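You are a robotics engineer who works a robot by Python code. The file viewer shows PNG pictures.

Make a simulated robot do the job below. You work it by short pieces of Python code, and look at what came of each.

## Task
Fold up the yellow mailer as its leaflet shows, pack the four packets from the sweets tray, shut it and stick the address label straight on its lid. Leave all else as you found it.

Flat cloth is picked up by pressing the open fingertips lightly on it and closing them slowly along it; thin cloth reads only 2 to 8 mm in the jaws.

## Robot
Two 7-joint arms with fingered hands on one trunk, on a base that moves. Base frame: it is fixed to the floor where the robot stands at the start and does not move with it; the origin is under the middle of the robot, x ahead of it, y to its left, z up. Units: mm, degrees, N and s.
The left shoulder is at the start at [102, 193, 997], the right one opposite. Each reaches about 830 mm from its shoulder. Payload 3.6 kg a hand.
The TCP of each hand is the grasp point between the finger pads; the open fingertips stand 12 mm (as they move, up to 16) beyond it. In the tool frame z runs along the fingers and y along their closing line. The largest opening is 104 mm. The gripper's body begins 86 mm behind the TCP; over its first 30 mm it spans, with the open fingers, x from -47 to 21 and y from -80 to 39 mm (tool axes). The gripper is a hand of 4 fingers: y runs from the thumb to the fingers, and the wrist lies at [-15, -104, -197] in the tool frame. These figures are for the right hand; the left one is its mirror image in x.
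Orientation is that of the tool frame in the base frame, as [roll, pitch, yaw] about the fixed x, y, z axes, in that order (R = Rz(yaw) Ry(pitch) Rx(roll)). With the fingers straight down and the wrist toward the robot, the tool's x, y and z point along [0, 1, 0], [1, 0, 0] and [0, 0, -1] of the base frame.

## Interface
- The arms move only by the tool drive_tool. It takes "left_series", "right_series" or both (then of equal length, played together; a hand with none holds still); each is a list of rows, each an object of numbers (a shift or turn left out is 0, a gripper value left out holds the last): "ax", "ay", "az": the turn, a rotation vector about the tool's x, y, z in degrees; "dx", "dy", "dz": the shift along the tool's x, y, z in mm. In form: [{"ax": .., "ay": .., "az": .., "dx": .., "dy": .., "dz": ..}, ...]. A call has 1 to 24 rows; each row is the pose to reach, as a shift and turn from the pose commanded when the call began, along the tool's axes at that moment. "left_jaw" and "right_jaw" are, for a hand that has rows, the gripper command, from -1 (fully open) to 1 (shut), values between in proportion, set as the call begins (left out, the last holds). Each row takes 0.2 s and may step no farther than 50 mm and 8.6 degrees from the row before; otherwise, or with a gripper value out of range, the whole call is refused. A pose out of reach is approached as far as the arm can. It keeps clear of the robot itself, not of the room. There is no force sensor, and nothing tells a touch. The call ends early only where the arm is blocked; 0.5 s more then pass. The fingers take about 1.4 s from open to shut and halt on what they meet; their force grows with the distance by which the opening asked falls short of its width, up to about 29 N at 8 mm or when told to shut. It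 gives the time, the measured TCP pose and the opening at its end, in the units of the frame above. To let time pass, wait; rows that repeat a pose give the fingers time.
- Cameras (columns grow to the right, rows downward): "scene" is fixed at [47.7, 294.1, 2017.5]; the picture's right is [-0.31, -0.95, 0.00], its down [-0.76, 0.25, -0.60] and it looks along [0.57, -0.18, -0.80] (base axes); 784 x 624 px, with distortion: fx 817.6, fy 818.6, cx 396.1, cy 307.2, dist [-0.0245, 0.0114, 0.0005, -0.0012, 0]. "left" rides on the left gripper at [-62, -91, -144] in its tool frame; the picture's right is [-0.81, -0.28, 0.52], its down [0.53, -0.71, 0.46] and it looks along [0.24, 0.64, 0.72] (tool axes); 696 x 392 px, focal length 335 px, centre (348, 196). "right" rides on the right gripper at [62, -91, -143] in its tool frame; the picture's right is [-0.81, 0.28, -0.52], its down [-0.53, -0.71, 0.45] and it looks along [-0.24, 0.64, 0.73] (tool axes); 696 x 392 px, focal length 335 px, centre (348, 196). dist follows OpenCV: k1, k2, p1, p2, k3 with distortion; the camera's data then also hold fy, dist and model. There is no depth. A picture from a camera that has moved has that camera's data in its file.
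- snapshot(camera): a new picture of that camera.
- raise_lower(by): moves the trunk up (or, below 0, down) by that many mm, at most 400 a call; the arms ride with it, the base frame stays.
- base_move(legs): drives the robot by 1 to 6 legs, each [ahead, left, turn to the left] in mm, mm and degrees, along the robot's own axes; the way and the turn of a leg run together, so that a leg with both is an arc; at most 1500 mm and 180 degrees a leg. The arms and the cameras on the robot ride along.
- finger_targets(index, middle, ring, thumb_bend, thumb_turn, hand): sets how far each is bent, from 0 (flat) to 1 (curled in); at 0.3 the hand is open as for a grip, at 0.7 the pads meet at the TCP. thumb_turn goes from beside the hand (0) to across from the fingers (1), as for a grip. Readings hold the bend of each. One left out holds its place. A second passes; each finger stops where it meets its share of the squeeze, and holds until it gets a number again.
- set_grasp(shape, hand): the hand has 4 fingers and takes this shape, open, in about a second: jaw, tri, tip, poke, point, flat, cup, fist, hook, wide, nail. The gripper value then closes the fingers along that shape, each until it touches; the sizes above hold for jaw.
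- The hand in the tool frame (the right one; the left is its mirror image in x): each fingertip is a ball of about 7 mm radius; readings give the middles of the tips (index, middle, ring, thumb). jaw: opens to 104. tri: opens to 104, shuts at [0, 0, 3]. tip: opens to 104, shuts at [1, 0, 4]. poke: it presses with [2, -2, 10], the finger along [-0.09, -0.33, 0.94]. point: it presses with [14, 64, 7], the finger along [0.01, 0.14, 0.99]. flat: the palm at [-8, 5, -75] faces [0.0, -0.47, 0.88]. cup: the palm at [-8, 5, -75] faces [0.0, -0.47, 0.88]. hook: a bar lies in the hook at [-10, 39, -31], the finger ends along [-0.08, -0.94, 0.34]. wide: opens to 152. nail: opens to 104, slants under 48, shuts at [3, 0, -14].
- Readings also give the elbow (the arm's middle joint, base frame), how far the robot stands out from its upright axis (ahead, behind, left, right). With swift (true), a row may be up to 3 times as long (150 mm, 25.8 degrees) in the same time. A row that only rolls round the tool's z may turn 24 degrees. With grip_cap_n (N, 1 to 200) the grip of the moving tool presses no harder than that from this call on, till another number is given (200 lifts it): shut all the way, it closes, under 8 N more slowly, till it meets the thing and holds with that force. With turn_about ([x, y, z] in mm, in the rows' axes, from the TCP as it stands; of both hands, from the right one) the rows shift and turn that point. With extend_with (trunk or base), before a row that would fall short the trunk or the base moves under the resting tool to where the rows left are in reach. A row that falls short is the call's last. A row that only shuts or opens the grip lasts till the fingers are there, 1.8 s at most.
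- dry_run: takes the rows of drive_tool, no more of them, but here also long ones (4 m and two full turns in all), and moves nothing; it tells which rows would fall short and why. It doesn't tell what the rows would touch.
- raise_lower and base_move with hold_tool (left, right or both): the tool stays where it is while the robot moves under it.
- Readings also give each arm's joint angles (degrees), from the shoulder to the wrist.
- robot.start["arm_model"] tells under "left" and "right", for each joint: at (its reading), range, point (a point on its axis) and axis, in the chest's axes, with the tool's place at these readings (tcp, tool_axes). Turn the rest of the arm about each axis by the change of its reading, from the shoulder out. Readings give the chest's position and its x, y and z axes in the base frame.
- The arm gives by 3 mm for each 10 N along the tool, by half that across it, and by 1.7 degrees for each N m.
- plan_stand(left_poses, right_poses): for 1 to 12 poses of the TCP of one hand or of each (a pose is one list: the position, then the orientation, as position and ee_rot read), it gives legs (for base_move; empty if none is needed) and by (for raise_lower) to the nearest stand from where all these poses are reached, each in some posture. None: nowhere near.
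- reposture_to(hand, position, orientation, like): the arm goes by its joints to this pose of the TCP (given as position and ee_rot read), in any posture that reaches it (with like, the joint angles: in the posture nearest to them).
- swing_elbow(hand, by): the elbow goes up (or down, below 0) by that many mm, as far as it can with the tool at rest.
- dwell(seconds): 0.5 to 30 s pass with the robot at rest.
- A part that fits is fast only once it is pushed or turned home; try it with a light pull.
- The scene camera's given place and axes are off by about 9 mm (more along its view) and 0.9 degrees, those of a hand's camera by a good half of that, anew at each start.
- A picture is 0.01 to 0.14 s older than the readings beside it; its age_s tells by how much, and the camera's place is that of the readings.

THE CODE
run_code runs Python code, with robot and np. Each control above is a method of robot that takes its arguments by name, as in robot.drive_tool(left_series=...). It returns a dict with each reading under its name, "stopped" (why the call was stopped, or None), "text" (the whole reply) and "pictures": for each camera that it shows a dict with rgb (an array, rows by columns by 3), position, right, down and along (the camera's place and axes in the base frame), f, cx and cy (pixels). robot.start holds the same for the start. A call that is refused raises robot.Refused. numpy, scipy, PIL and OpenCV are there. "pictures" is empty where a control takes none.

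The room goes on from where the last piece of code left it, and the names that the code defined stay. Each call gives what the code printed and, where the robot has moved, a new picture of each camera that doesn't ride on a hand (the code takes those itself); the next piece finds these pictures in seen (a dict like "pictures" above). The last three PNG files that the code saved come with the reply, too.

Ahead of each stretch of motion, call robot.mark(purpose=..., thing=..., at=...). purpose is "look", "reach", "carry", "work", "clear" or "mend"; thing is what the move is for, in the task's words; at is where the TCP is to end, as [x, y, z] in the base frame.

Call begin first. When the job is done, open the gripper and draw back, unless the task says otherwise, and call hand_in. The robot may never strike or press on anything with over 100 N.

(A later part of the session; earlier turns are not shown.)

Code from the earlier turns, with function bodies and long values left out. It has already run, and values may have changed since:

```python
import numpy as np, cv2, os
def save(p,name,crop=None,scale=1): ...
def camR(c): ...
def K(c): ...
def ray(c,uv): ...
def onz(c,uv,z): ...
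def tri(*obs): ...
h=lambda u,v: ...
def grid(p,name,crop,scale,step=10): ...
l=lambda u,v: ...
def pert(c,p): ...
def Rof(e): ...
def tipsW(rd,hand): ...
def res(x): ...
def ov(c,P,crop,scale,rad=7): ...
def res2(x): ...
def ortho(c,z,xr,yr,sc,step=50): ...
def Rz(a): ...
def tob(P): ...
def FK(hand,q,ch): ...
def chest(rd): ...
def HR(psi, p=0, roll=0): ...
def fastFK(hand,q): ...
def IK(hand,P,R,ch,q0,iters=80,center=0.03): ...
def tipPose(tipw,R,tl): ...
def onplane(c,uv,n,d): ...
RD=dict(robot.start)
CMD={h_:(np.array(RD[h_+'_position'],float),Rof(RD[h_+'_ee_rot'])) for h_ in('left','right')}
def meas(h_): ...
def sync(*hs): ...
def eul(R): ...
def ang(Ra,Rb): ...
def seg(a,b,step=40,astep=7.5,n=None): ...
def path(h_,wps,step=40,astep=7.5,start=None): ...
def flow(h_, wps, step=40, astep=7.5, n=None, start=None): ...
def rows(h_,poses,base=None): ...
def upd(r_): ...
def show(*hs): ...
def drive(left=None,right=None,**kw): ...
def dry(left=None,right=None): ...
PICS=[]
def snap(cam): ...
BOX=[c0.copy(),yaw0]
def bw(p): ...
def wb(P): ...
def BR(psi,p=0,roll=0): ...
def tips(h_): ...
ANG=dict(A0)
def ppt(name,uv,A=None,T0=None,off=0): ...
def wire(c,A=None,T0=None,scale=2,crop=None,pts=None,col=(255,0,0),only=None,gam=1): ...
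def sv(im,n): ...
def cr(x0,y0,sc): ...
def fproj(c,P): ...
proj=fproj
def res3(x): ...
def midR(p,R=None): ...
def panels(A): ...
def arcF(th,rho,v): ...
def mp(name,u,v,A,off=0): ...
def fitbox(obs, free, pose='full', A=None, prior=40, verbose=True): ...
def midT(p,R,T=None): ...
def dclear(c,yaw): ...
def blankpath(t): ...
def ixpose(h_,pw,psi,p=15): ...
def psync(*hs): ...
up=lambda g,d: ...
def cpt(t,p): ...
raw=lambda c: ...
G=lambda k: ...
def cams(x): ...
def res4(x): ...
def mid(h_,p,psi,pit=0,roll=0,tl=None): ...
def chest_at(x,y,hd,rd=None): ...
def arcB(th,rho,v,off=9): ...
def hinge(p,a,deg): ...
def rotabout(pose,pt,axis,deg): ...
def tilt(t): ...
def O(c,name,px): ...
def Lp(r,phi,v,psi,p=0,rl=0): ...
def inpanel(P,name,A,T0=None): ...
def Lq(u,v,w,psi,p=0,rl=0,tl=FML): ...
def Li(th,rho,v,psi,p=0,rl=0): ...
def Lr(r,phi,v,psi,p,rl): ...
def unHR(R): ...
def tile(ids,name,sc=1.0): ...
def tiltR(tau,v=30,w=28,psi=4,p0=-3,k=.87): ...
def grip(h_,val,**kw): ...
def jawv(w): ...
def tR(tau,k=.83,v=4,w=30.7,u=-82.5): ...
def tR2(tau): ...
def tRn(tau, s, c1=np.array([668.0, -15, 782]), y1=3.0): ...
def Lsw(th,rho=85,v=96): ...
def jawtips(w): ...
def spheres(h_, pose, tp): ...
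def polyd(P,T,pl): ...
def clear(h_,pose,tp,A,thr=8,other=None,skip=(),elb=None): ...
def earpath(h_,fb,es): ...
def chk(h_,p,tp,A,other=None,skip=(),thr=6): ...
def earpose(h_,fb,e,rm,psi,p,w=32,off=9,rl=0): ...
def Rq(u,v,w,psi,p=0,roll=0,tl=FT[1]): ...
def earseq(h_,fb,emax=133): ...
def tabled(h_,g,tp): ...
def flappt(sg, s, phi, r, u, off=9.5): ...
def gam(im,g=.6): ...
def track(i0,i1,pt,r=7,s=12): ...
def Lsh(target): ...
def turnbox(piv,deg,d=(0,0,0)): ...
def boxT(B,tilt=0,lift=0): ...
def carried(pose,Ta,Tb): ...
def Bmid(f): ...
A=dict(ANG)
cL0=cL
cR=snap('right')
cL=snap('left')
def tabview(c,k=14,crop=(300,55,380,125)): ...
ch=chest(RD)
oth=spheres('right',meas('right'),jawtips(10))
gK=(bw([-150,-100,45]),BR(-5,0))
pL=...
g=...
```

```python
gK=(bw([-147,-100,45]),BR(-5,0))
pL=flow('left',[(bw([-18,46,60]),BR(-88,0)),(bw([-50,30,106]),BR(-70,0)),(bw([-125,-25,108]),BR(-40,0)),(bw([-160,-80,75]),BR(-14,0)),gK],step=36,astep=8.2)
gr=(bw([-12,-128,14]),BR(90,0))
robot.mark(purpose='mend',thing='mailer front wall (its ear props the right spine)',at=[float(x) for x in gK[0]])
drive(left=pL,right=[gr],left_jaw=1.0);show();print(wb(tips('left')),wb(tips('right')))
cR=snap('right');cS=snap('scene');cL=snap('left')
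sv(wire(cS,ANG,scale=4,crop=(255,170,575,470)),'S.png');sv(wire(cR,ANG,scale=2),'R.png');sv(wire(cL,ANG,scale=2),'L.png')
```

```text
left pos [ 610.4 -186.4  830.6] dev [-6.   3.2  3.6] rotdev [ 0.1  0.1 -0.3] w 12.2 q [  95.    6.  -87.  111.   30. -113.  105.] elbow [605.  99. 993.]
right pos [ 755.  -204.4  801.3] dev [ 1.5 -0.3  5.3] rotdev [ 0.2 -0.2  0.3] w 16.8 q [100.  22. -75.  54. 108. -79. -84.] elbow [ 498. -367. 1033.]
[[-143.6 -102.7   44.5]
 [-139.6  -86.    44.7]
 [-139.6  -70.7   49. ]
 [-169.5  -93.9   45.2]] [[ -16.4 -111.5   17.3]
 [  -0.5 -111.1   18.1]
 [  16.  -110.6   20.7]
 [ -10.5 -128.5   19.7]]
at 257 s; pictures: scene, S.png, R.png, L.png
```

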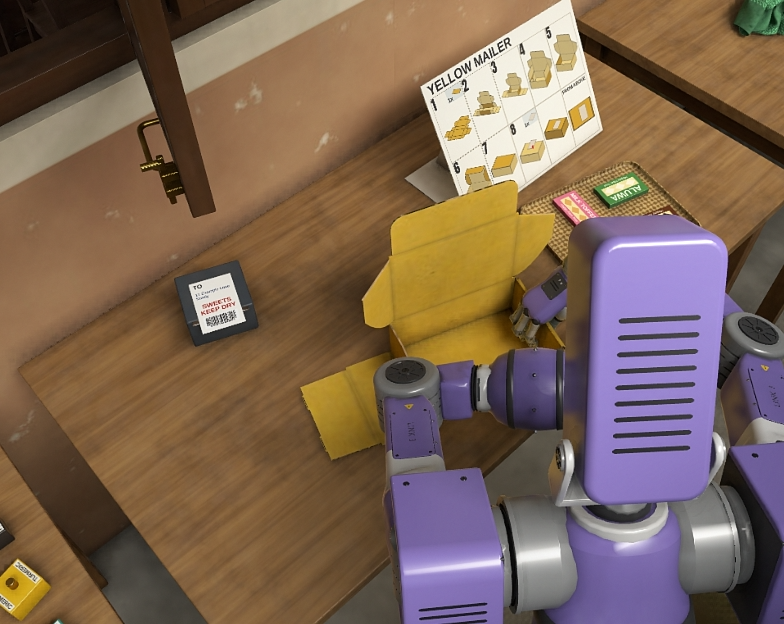

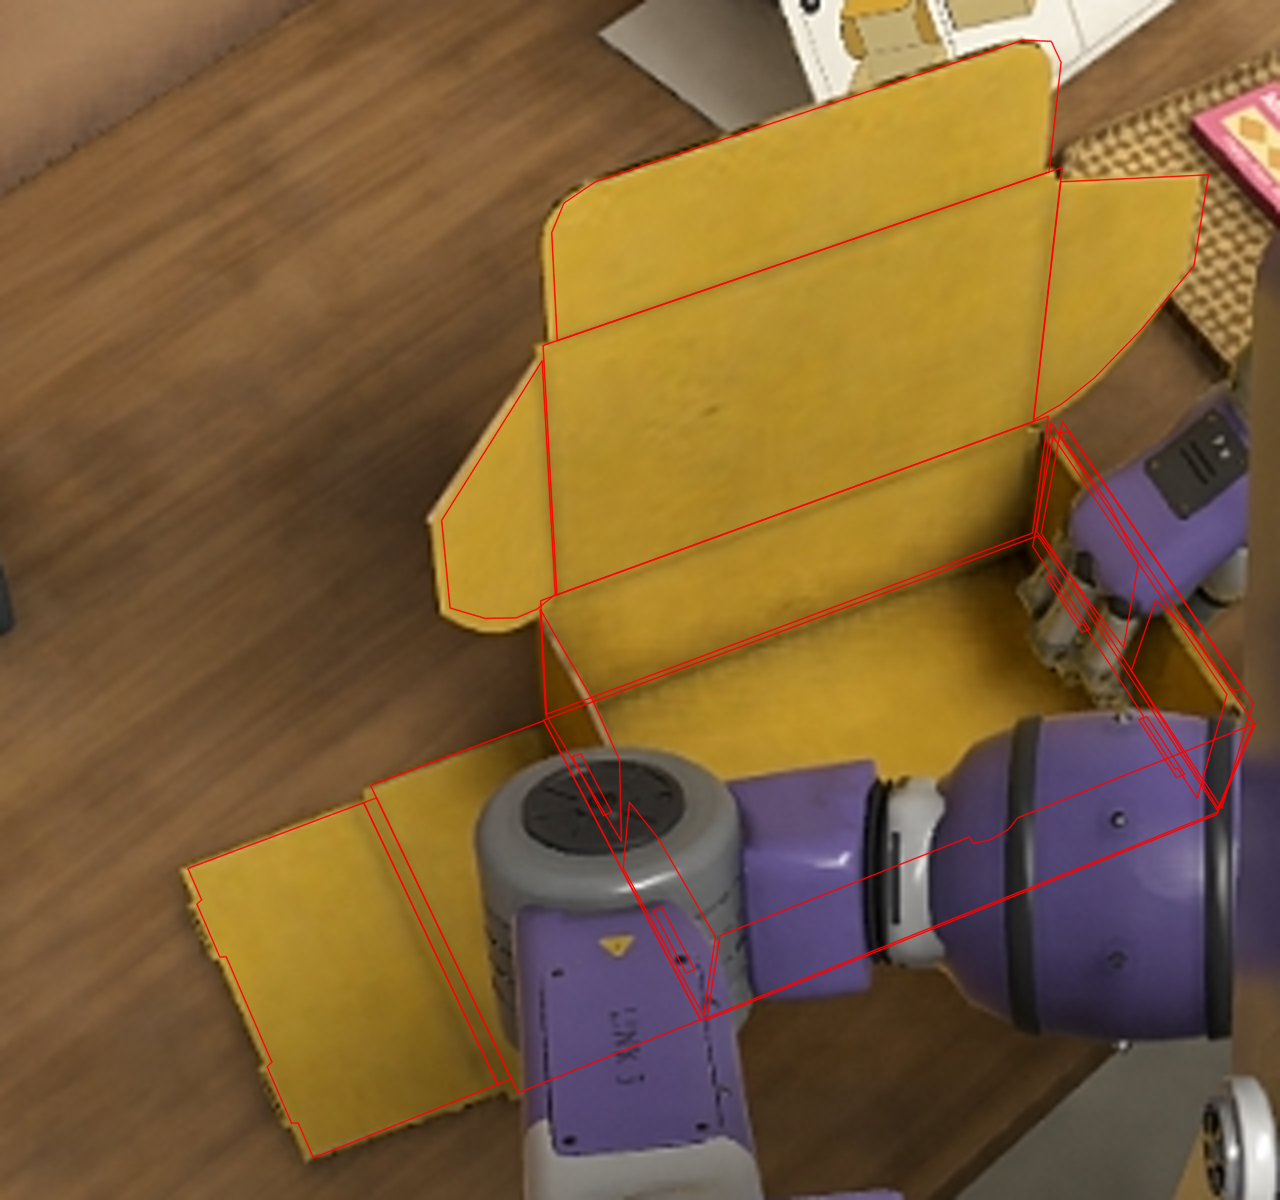

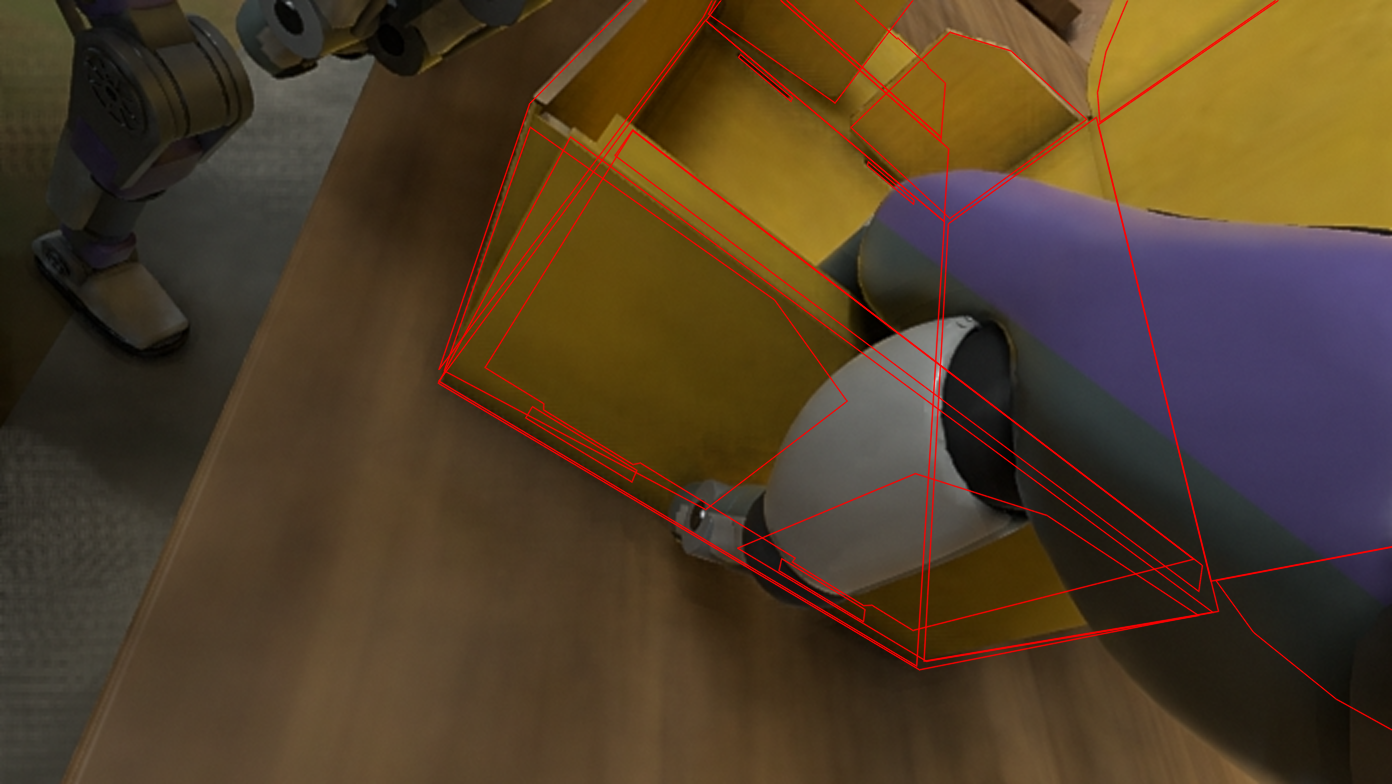

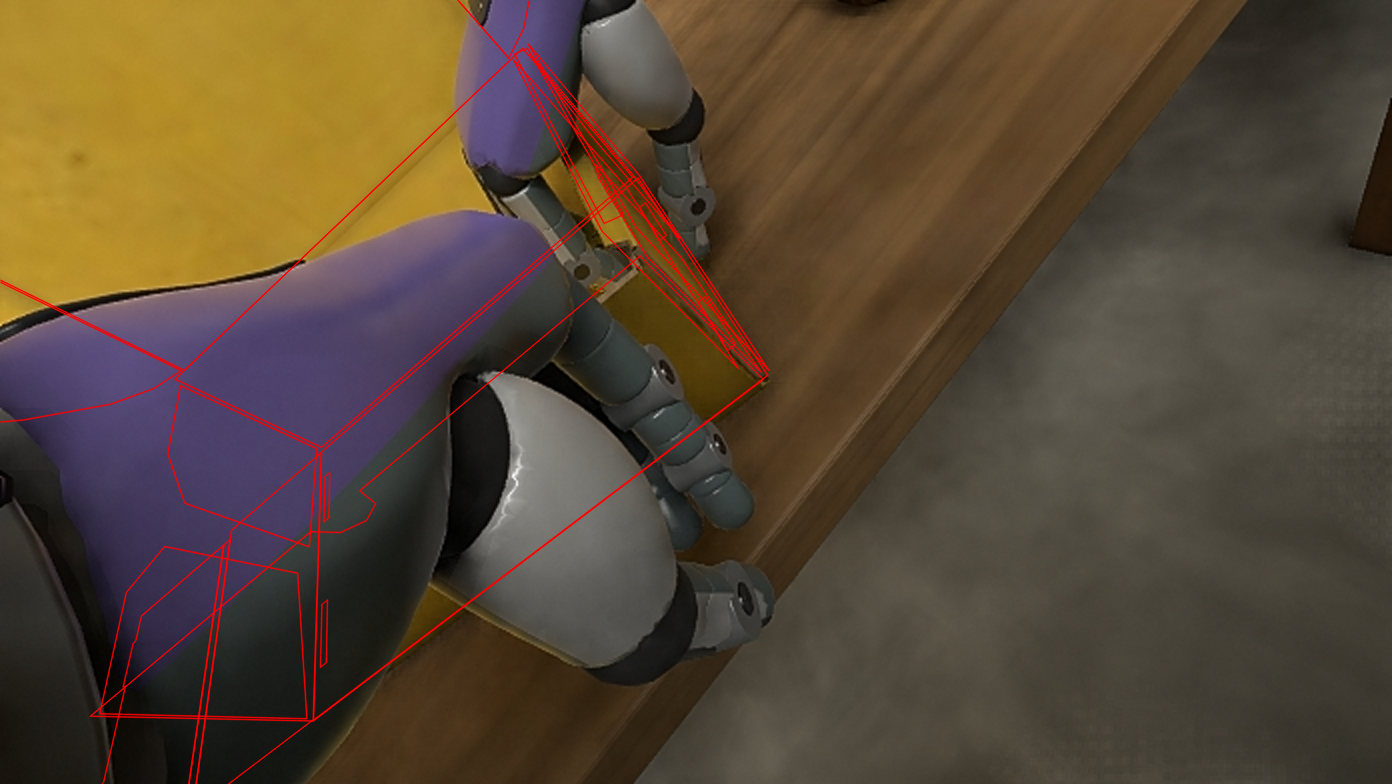

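```python
cR0=cR
g=(bw([-128,-103,43]),BR(-7,1))
pL=seg(CMD['left'],g,n=4)
t=dry(left=pL)
if 'every row' in t:
    robot.mark(purpose='work',thing='mailer front wall',at=[float(x) for x in g[0]])
    drive(left=pL);show();print(wb(tips('left')),wb(tips('right')))
    cR=snap('right');cL=snap('left')
    z=lambda c: cv2.resize(gam(c['rgb'],.7)[0:150,220:360],None,fx=5,fy=5,interpolation=cv2.INTER_CUBIC)
    sv(np.hstack([z(cR0),z(cR)]),'R.png');save(gam(cL['rgb'],.7),'L.png',crop=(220,50,420,250),scale=5)
```

```text
every row is in reach
left fingertips at the last pose, as now bent (base frame): [[638.0, -198.0, 822.0], [640.0, -181.0, 822.0], [640.0, -164.0, 826.0], [617.0, -191.0, 823.0]]
left pos [ 629.6 -190.7  827.8] dev [-6.   0.   2.8] rotdev [-0.1  0.  -0.3] w 0.0 q [  98.    7.  -90.  108.   31. -107.  104.] elbow [ 612.  106. 1006.]
right pos [ 754.9 -204.1  801.3] dev [ 1.4 -0.   5.3] rotdev [ 0.2 -0.2  0.3] w 16.6 q [100.  22. -75.  54. 108. -79. -84.] elbow [ 498. -367. 1033.]
[[-131.5 -108.5   41.9]
 [-131.3  -90.2   43.6]
 [-127.4  -74.6   46.1]
 [-132.7 -100.9   45.7]] [[ -16.5 -111.2   17.3]
 [   0.5 -110.5   18. ]
 [  17.7 -111.    20.4]
 [ -10.1 -129.7   18.2]]
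at 259 s; pictures: scene, R.png, L.png
```

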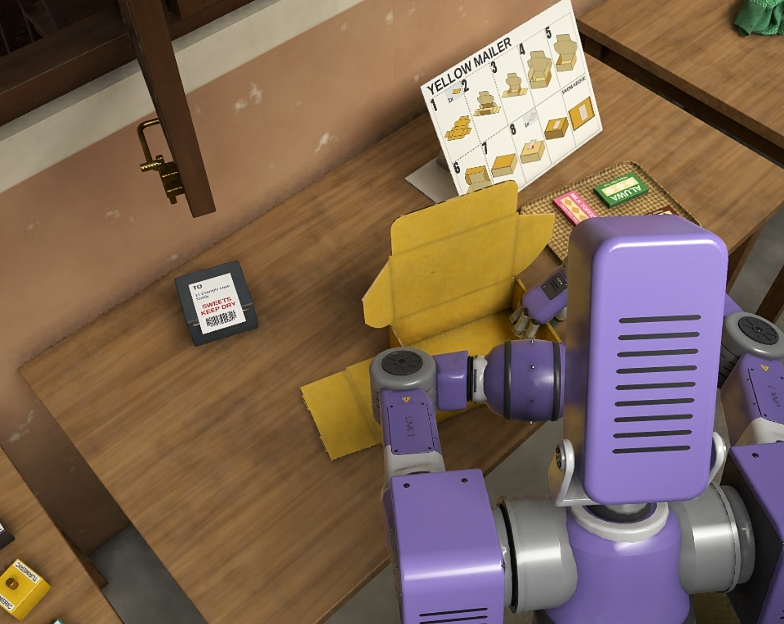

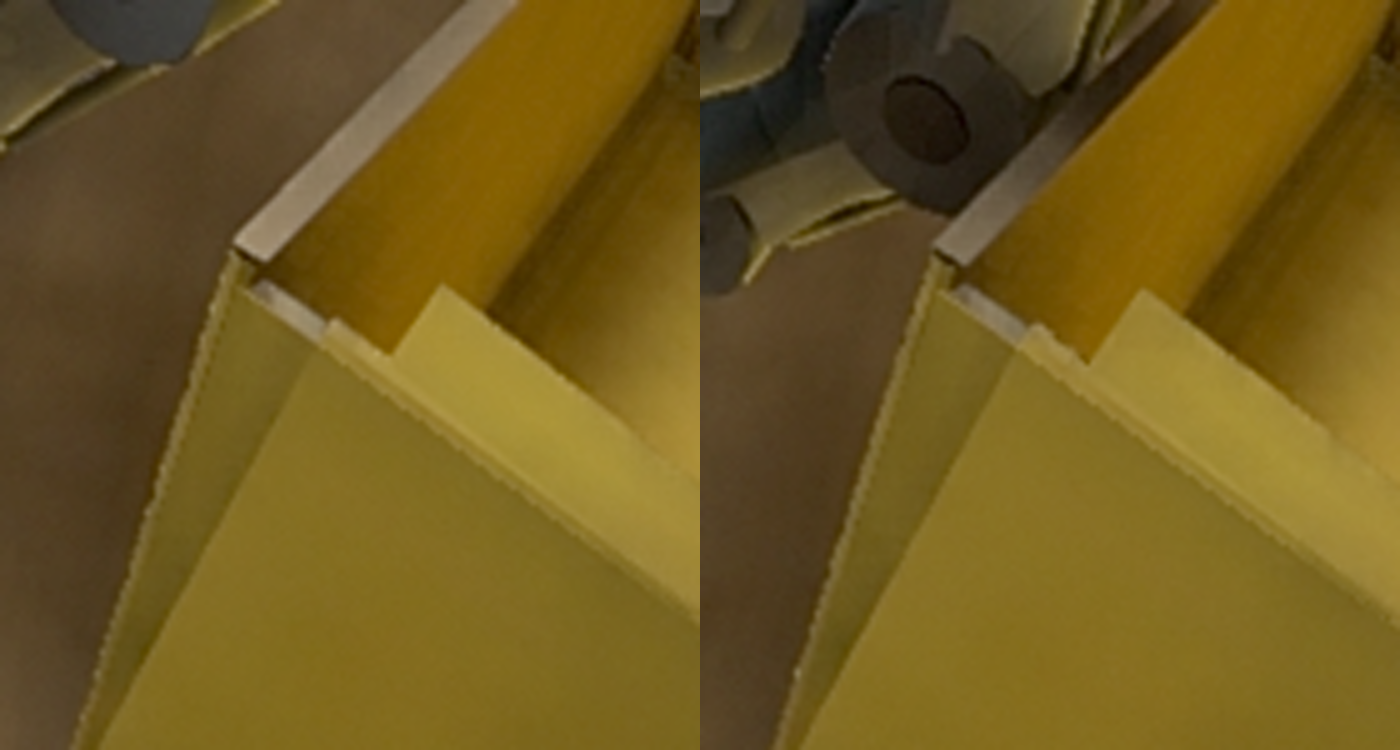

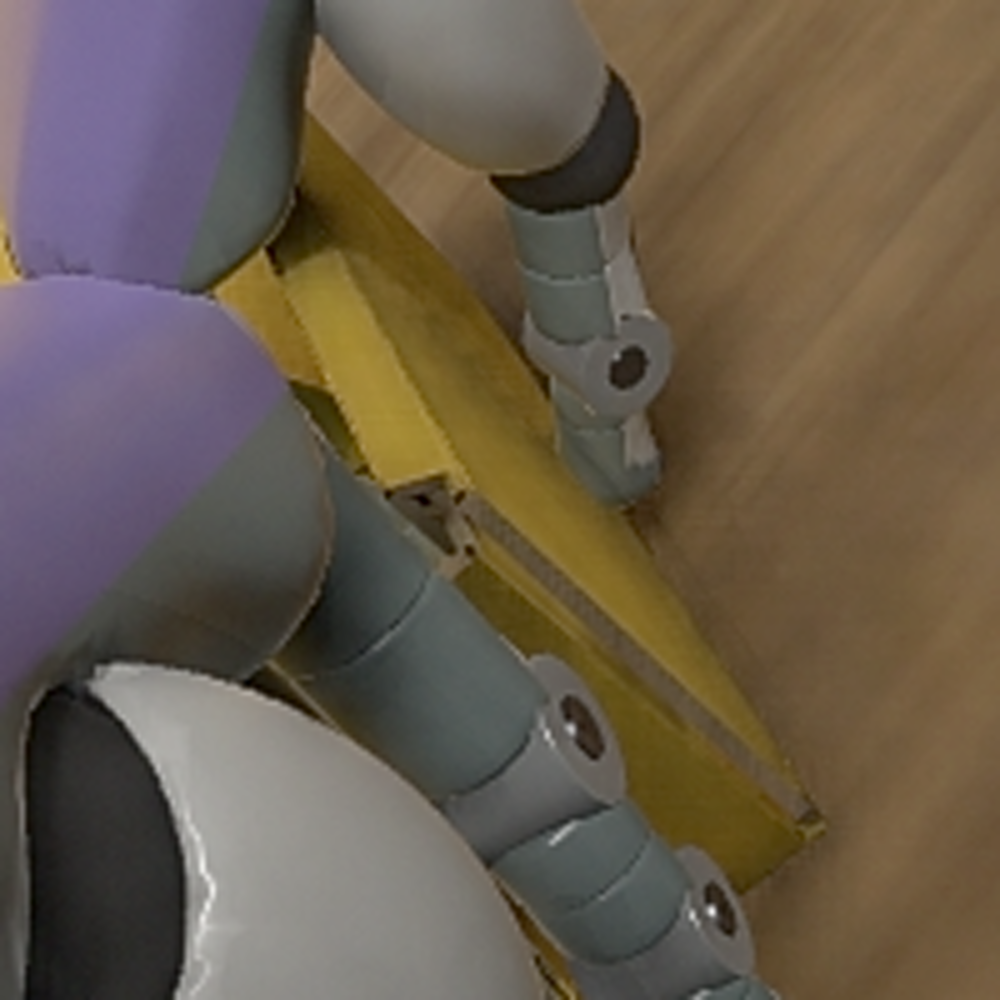

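```python
cL0=cL;cR0=cR
g=(bw([-117,-103,43]),BR(-7,1))
drive(left=seg(CMD['left'],g,n=3));show();print(wb(tips('left')),wb(tips('right')))
cR=snap('right');cL=snap('left')
sv(np.hstack([z(cR0),z(cR)]),'R.png');save(gam(cL['rgb'],.7),'L.png',crop=(220,50,420,250),scale=5)
```

```text
left pos [ 640.1 -189.   826. ] dev [-6.4  0.6  1. ] rotdev [-0.1 -0.3 -0.1] w 0.0 q [  98.    8.  -89.  107.   31. -106.  103.] elbow [ 616.  106. 1011.]
right pos [ 755.4 -203.7  800.1] dev [1.9 0.4 4.1] rotdev [ 0.2 -0.3  0.2] w 16.3 q [100.  22. -75.  54. 108. -78. -84.] elbow [ 502. -369. 1034.]
[[-124.4 -109.    40.6]
 [-120.9  -91.6   41.3]
 [-116.8  -73.9   44.3]
 [-120.9 -100.6   44.1]] [[ -15.9 -110.8   16.1]
 [   0.7 -110.2   18.1]
 [  16.3 -110.5   19.8]
 [  -9.6 -129.3   17. ]]
at 260 s; pictures: scene, R.png, L.png
```

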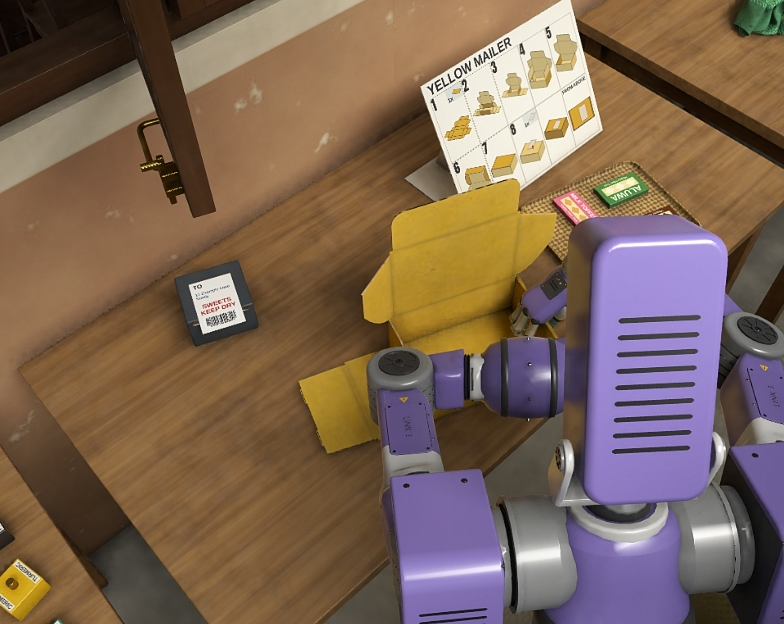

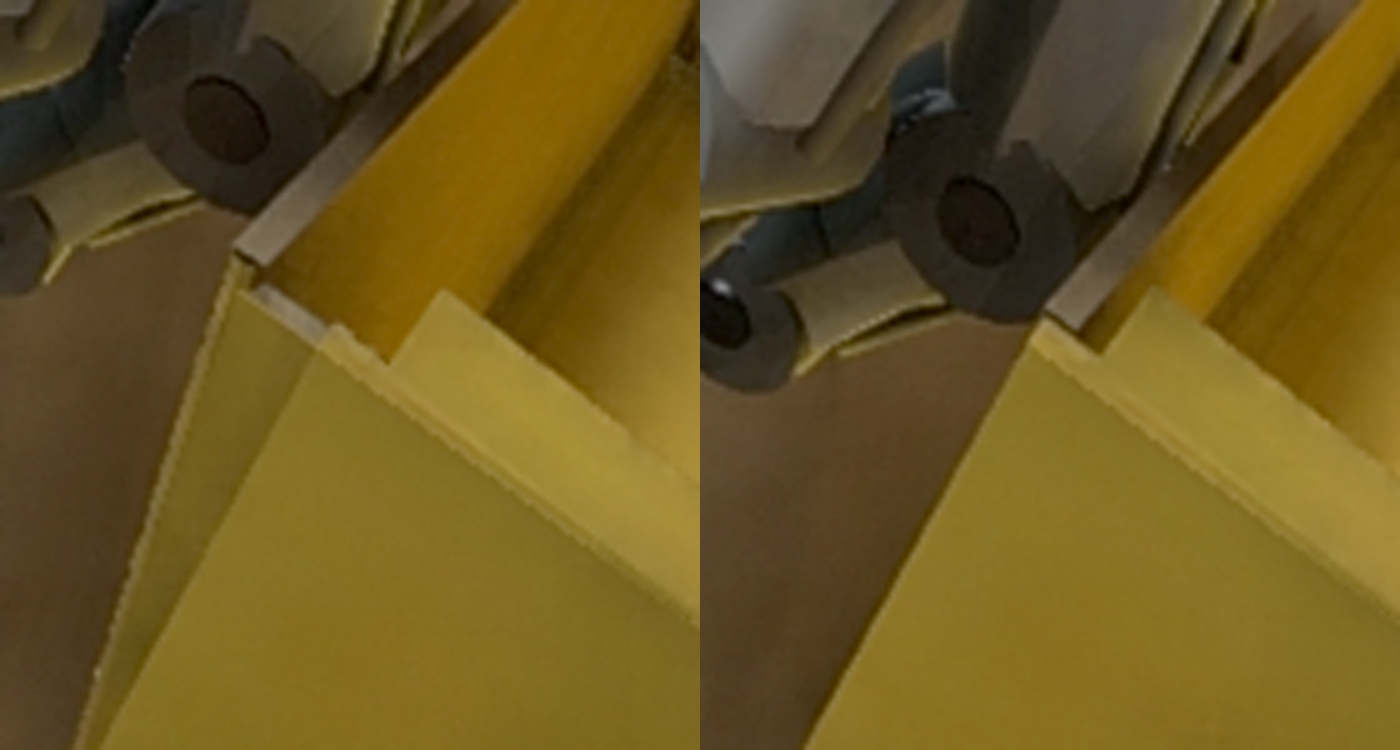

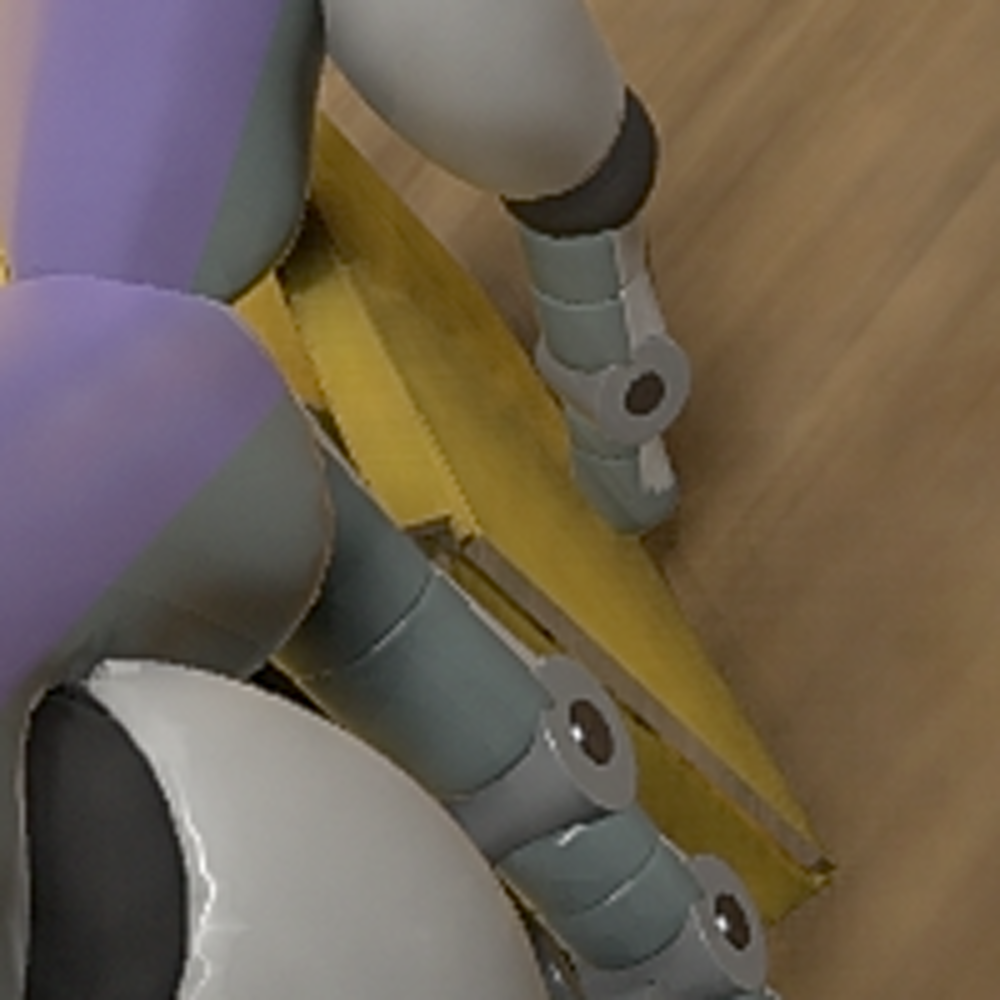

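```python
cL0=cL;cR0=cR
g=(bw([-12,-128,5.5]),BR(90,0))
robot.mark(purpose='work',thing='mailer right inner flap, tabs into the slots',at=[float(x) for x in g[0]])
drive(right=seg(CMD['right'],g,n=3));show();print(wb(tips('right')),RD['right_fingertips'])
cR=snap('right');cL=snap('left');cS=snap('scene')
zl=lambda c: cv2.resize(gam(c['rgb'],.7)[90:180,260:340],None,fx=8,fy=8,interpolation=cv2.INTER_CUBIC)
sv(np.hstack([z(cR0),z(cR)]),'R.png');sv(np.hstack([zl(cL0),zl(cL)]),'L.png');sv(wire(cS,ANG,scale=4,crop=(255,170,575,470)),'S.png')
```

```text
left pos [ 640.5 -189.5  826.2] dev [-6.   0.1  1.2] rotdev [-0.1 -0.2 -0.1] w 0.0 q [  98.    8.  -89.  107.   31. -105.  103.] elbow [ 616.  106. 1011.]
right pos [ 756.3 -204.1  797.3] dev [ 2.8 -0.   9.8] rotdev [ 0.5 -0.4  0.2] w 15.7 q [100.  21. -75.  53. 108. -78. -85.] elbow [ 501. -366. 1033.]
[[ -14.7 -109.9   12.7]
 [   1.5 -109.7   13.6]
 [  18.5 -110.3   15.8]
 [ -10.4 -128.2   14.7]] [[5.4, 18.4, 2.7], [-10.8, 18.6, 2.0], [-27.8, 17.9, -0.1], [1.2, 0.1, 0.6]]
at 261 s; pictures: scene, R.png, L.png, S.png
```

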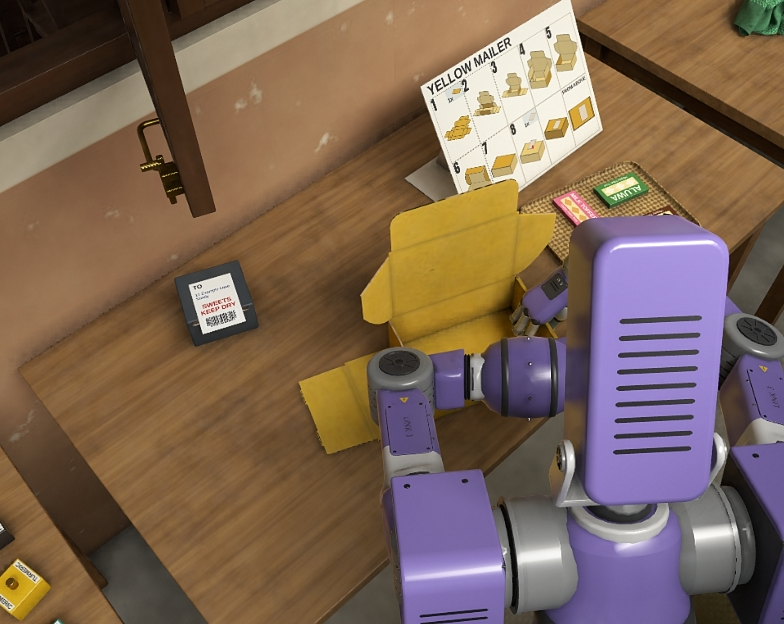

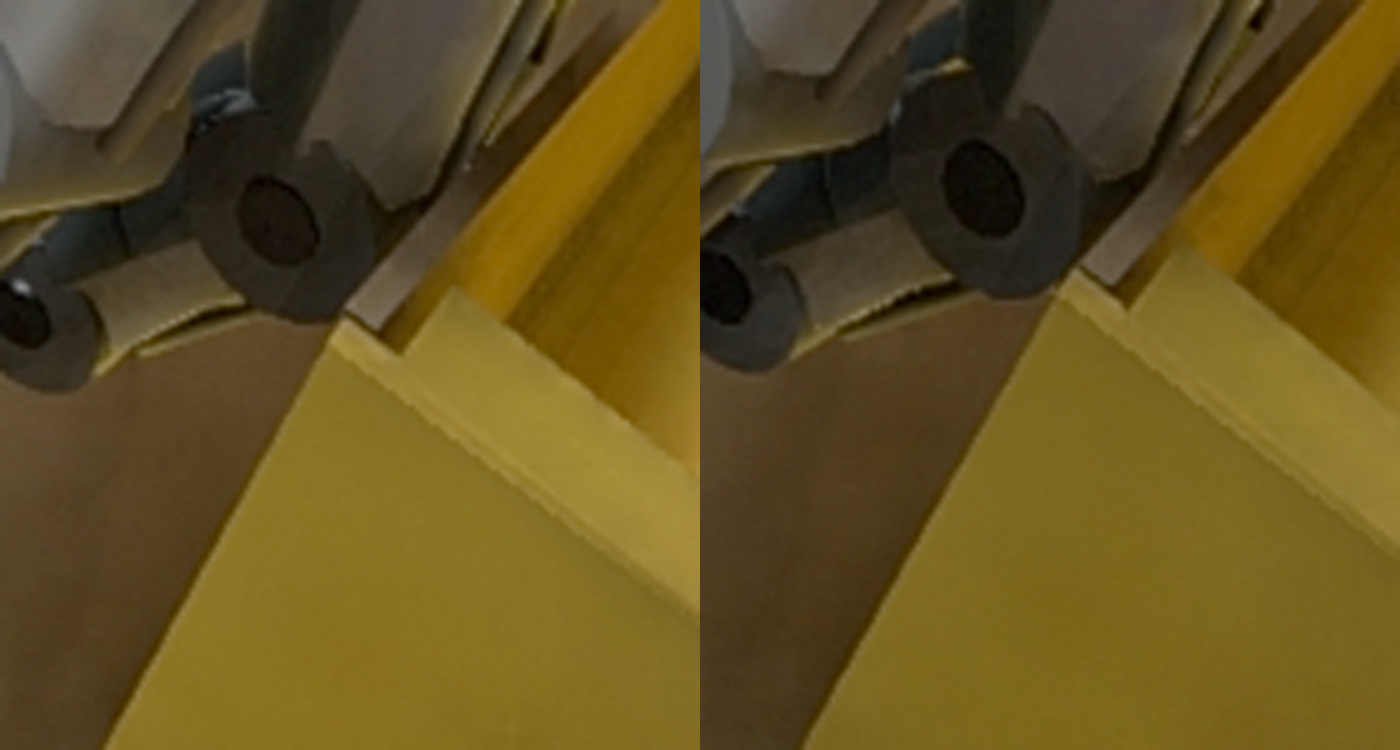

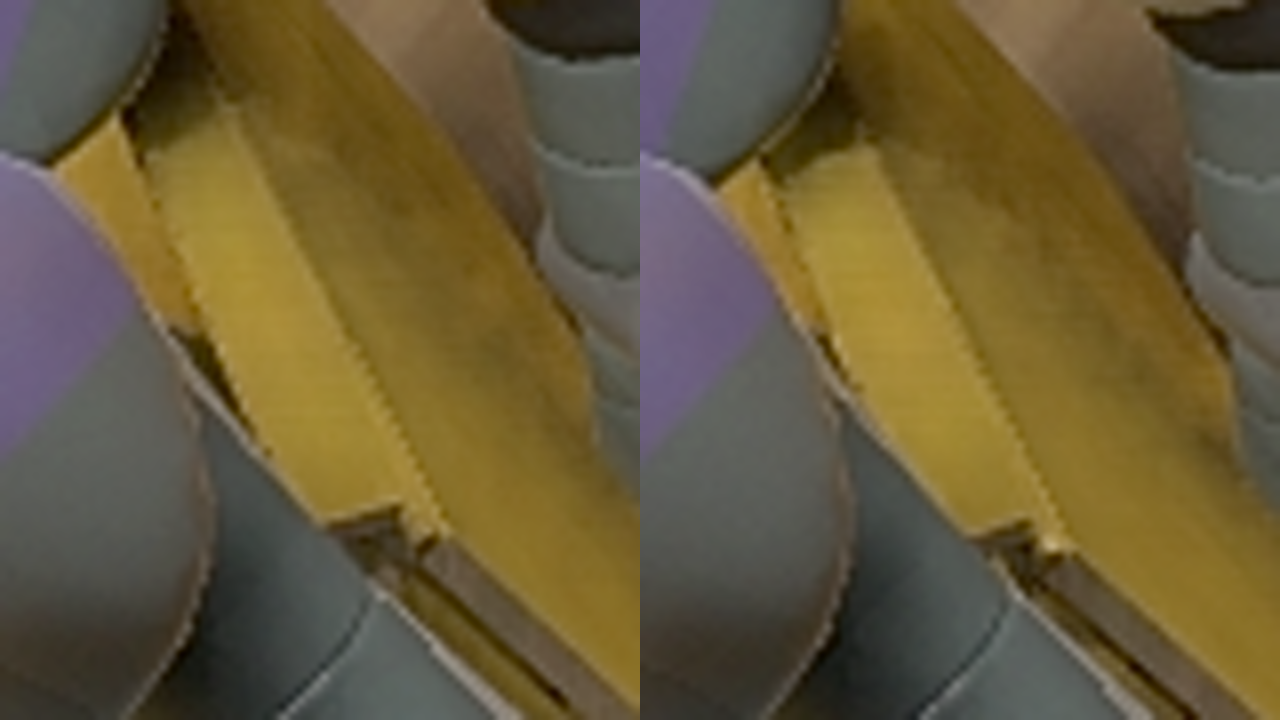

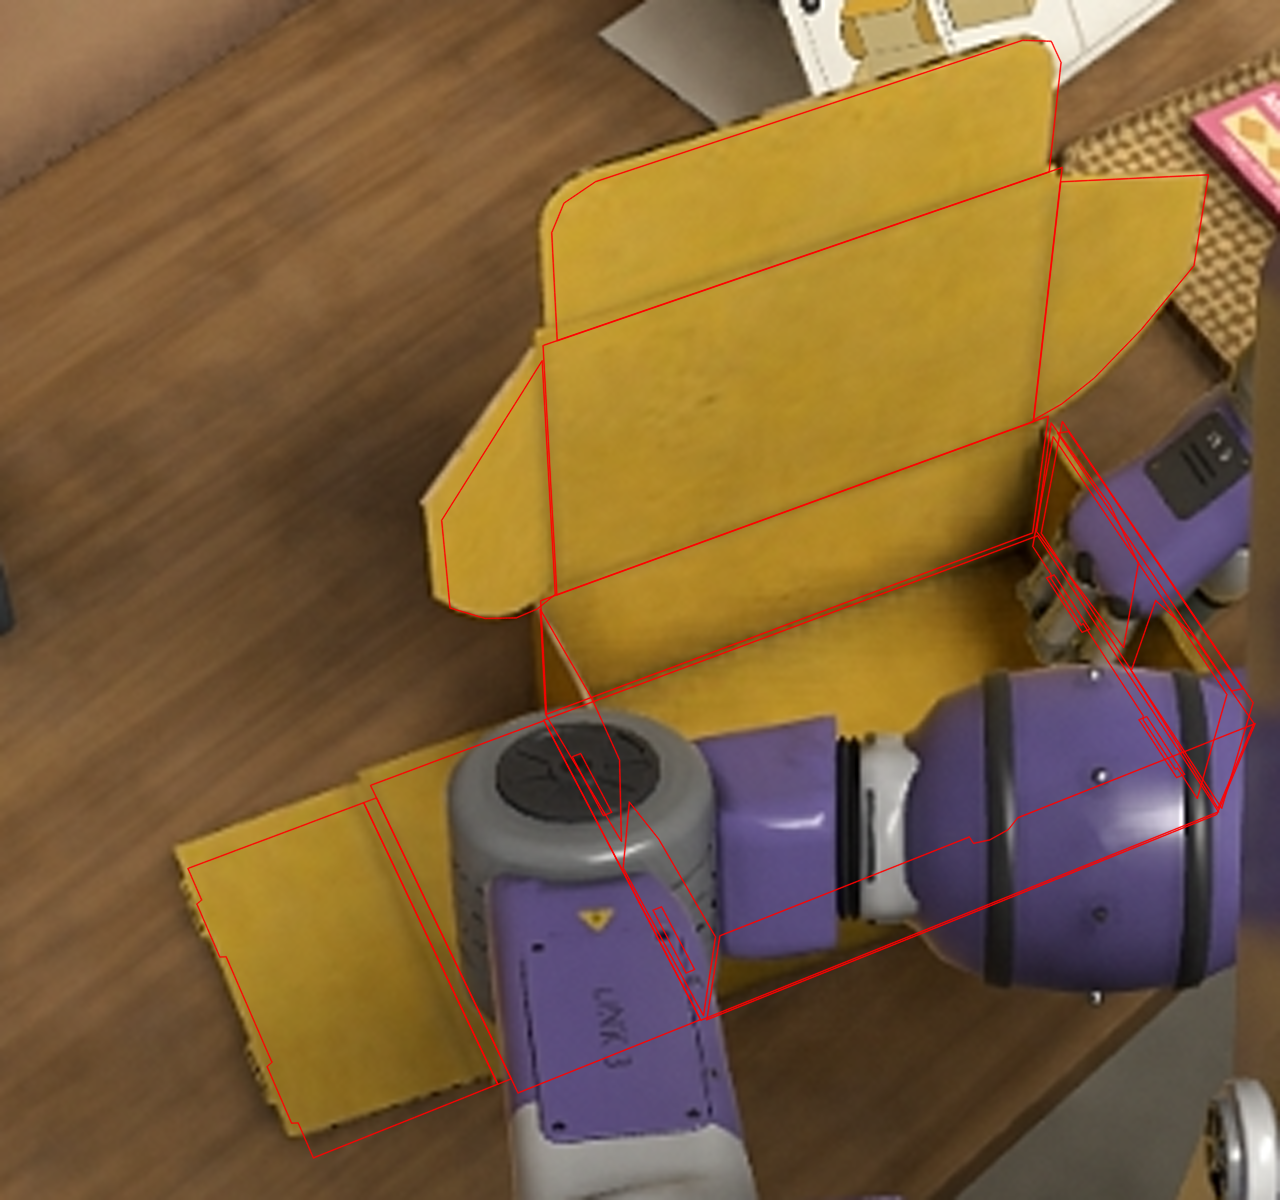

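```python
def spdir(c,sg=-1):
    o={}
    for p1 in(50,60,70,80,90):
        a_=bw([-77,sg*125.4,85]);b_=a_+Rz(BOX[1])@np.array([0,-sg*np.sin(np.radians(p1)),np.cos(np.radians(p1))])*6
        d=proj(c,b_)[0]-proj(c,a_)[0];o[p1]=(round(float(np.degrees(np.arctan2(d[1],-d[0]))),1),round(float(np.hypot(*d)),1))
    return o
print(spdir(cL))
zl2=lambda c,x,y: cv2.resize(gam(c['rgb'],.7)[y-14:y+14,x-16:x+16],None,fx=14,fy=14,interpolation=cv2.INTER_CUBIC)
Ls=[c for c in PICS if c['cam']=='left'][-3:]
sv(np.hstack([zl2(Ls[0],305,147),zl2(Ls[1],307,155),zl2(Ls[2],307,157)]),'L.png')
sv(wire(cR,ANG,scale=2),'R.png')
```

```text
{50: (7.2, 11.7), 60: (15.8, 11.9), 70: (24.1, 12.0), 80: (32.2, 11.9), 90: (40.4, 11.8)}
at 261 s; pictures: L.png, R.png
```

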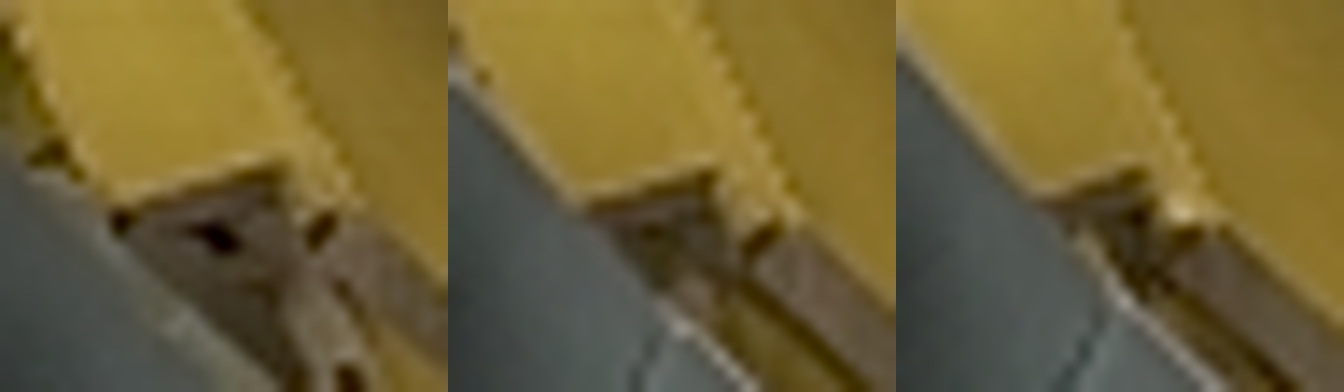

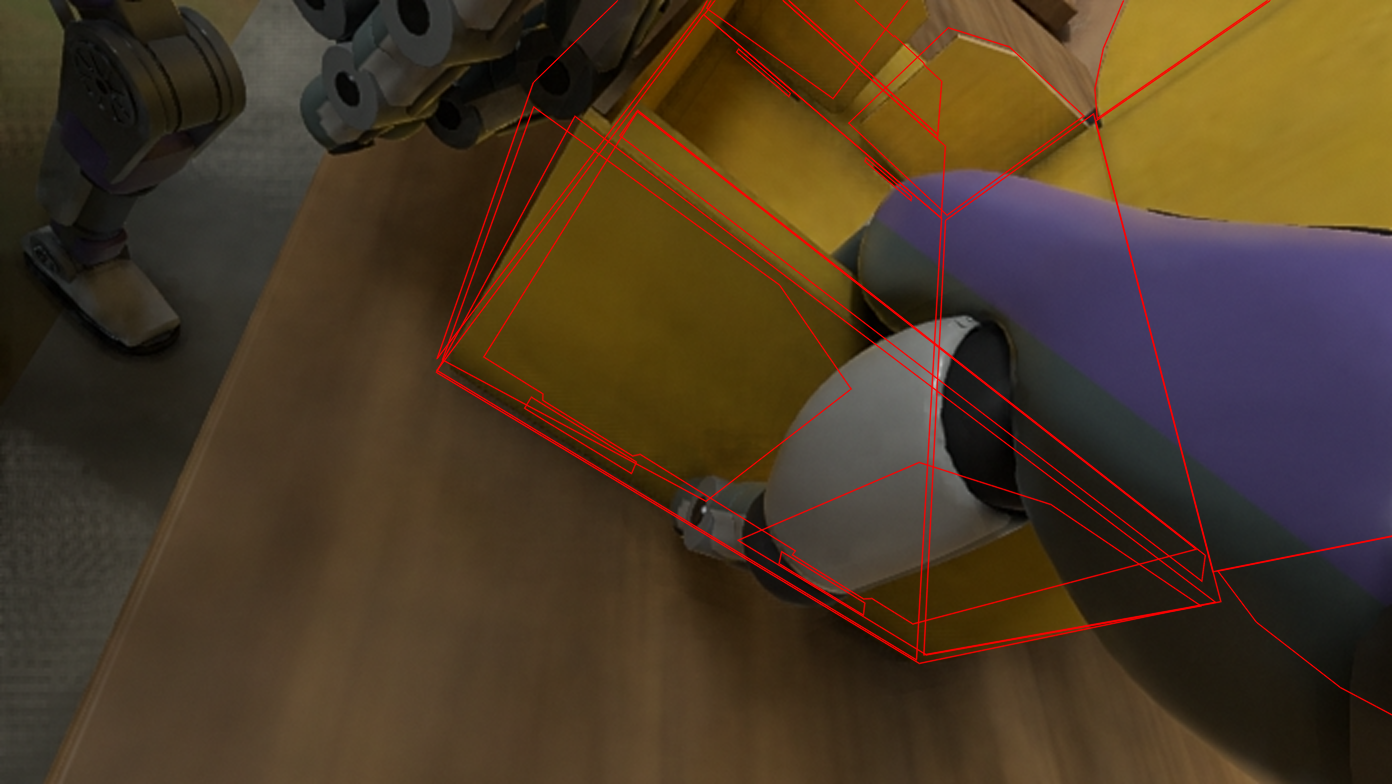

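```python
cL0=cL;cR0=cR
g=(bw([-10.5,-128,15]),BR(90,0))
drive(right=seg(CMD['right'],g,n=2))
grip('right',jawv(42));show('right');print(wb(tips('right')))
cR=snap('right');cL=snap('left');cS=snap('scene')
sv(np.hstack([zl(cL0),zl(cL)]),'L.png');save(gam(cS['rgb'],.7),'S.png',crop=(480,260,575,360),scale=10);save(gam(cR['rgb'],.7),'R.png',scale=2)
```

```text
grip right 43.1 t 264.8
right pos [ 755.  -202.9  796.1] dev [ 0.   1.  -0.9] rotdev [ 0.  -0.1  0.1] w 43.1 q [100.  22. -75.  54. 107. -78. -84.] elbow [ 501. -365. 1031.]
[[ -16.3  -97.8    9.8]
 [   0.9  -97.7   10.1]
 [  17.   -98.2   14.1]
 [ -10.2 -155.7   10.9]]
at 265 s; pictures: scene, L.png, S.png, R.png
```

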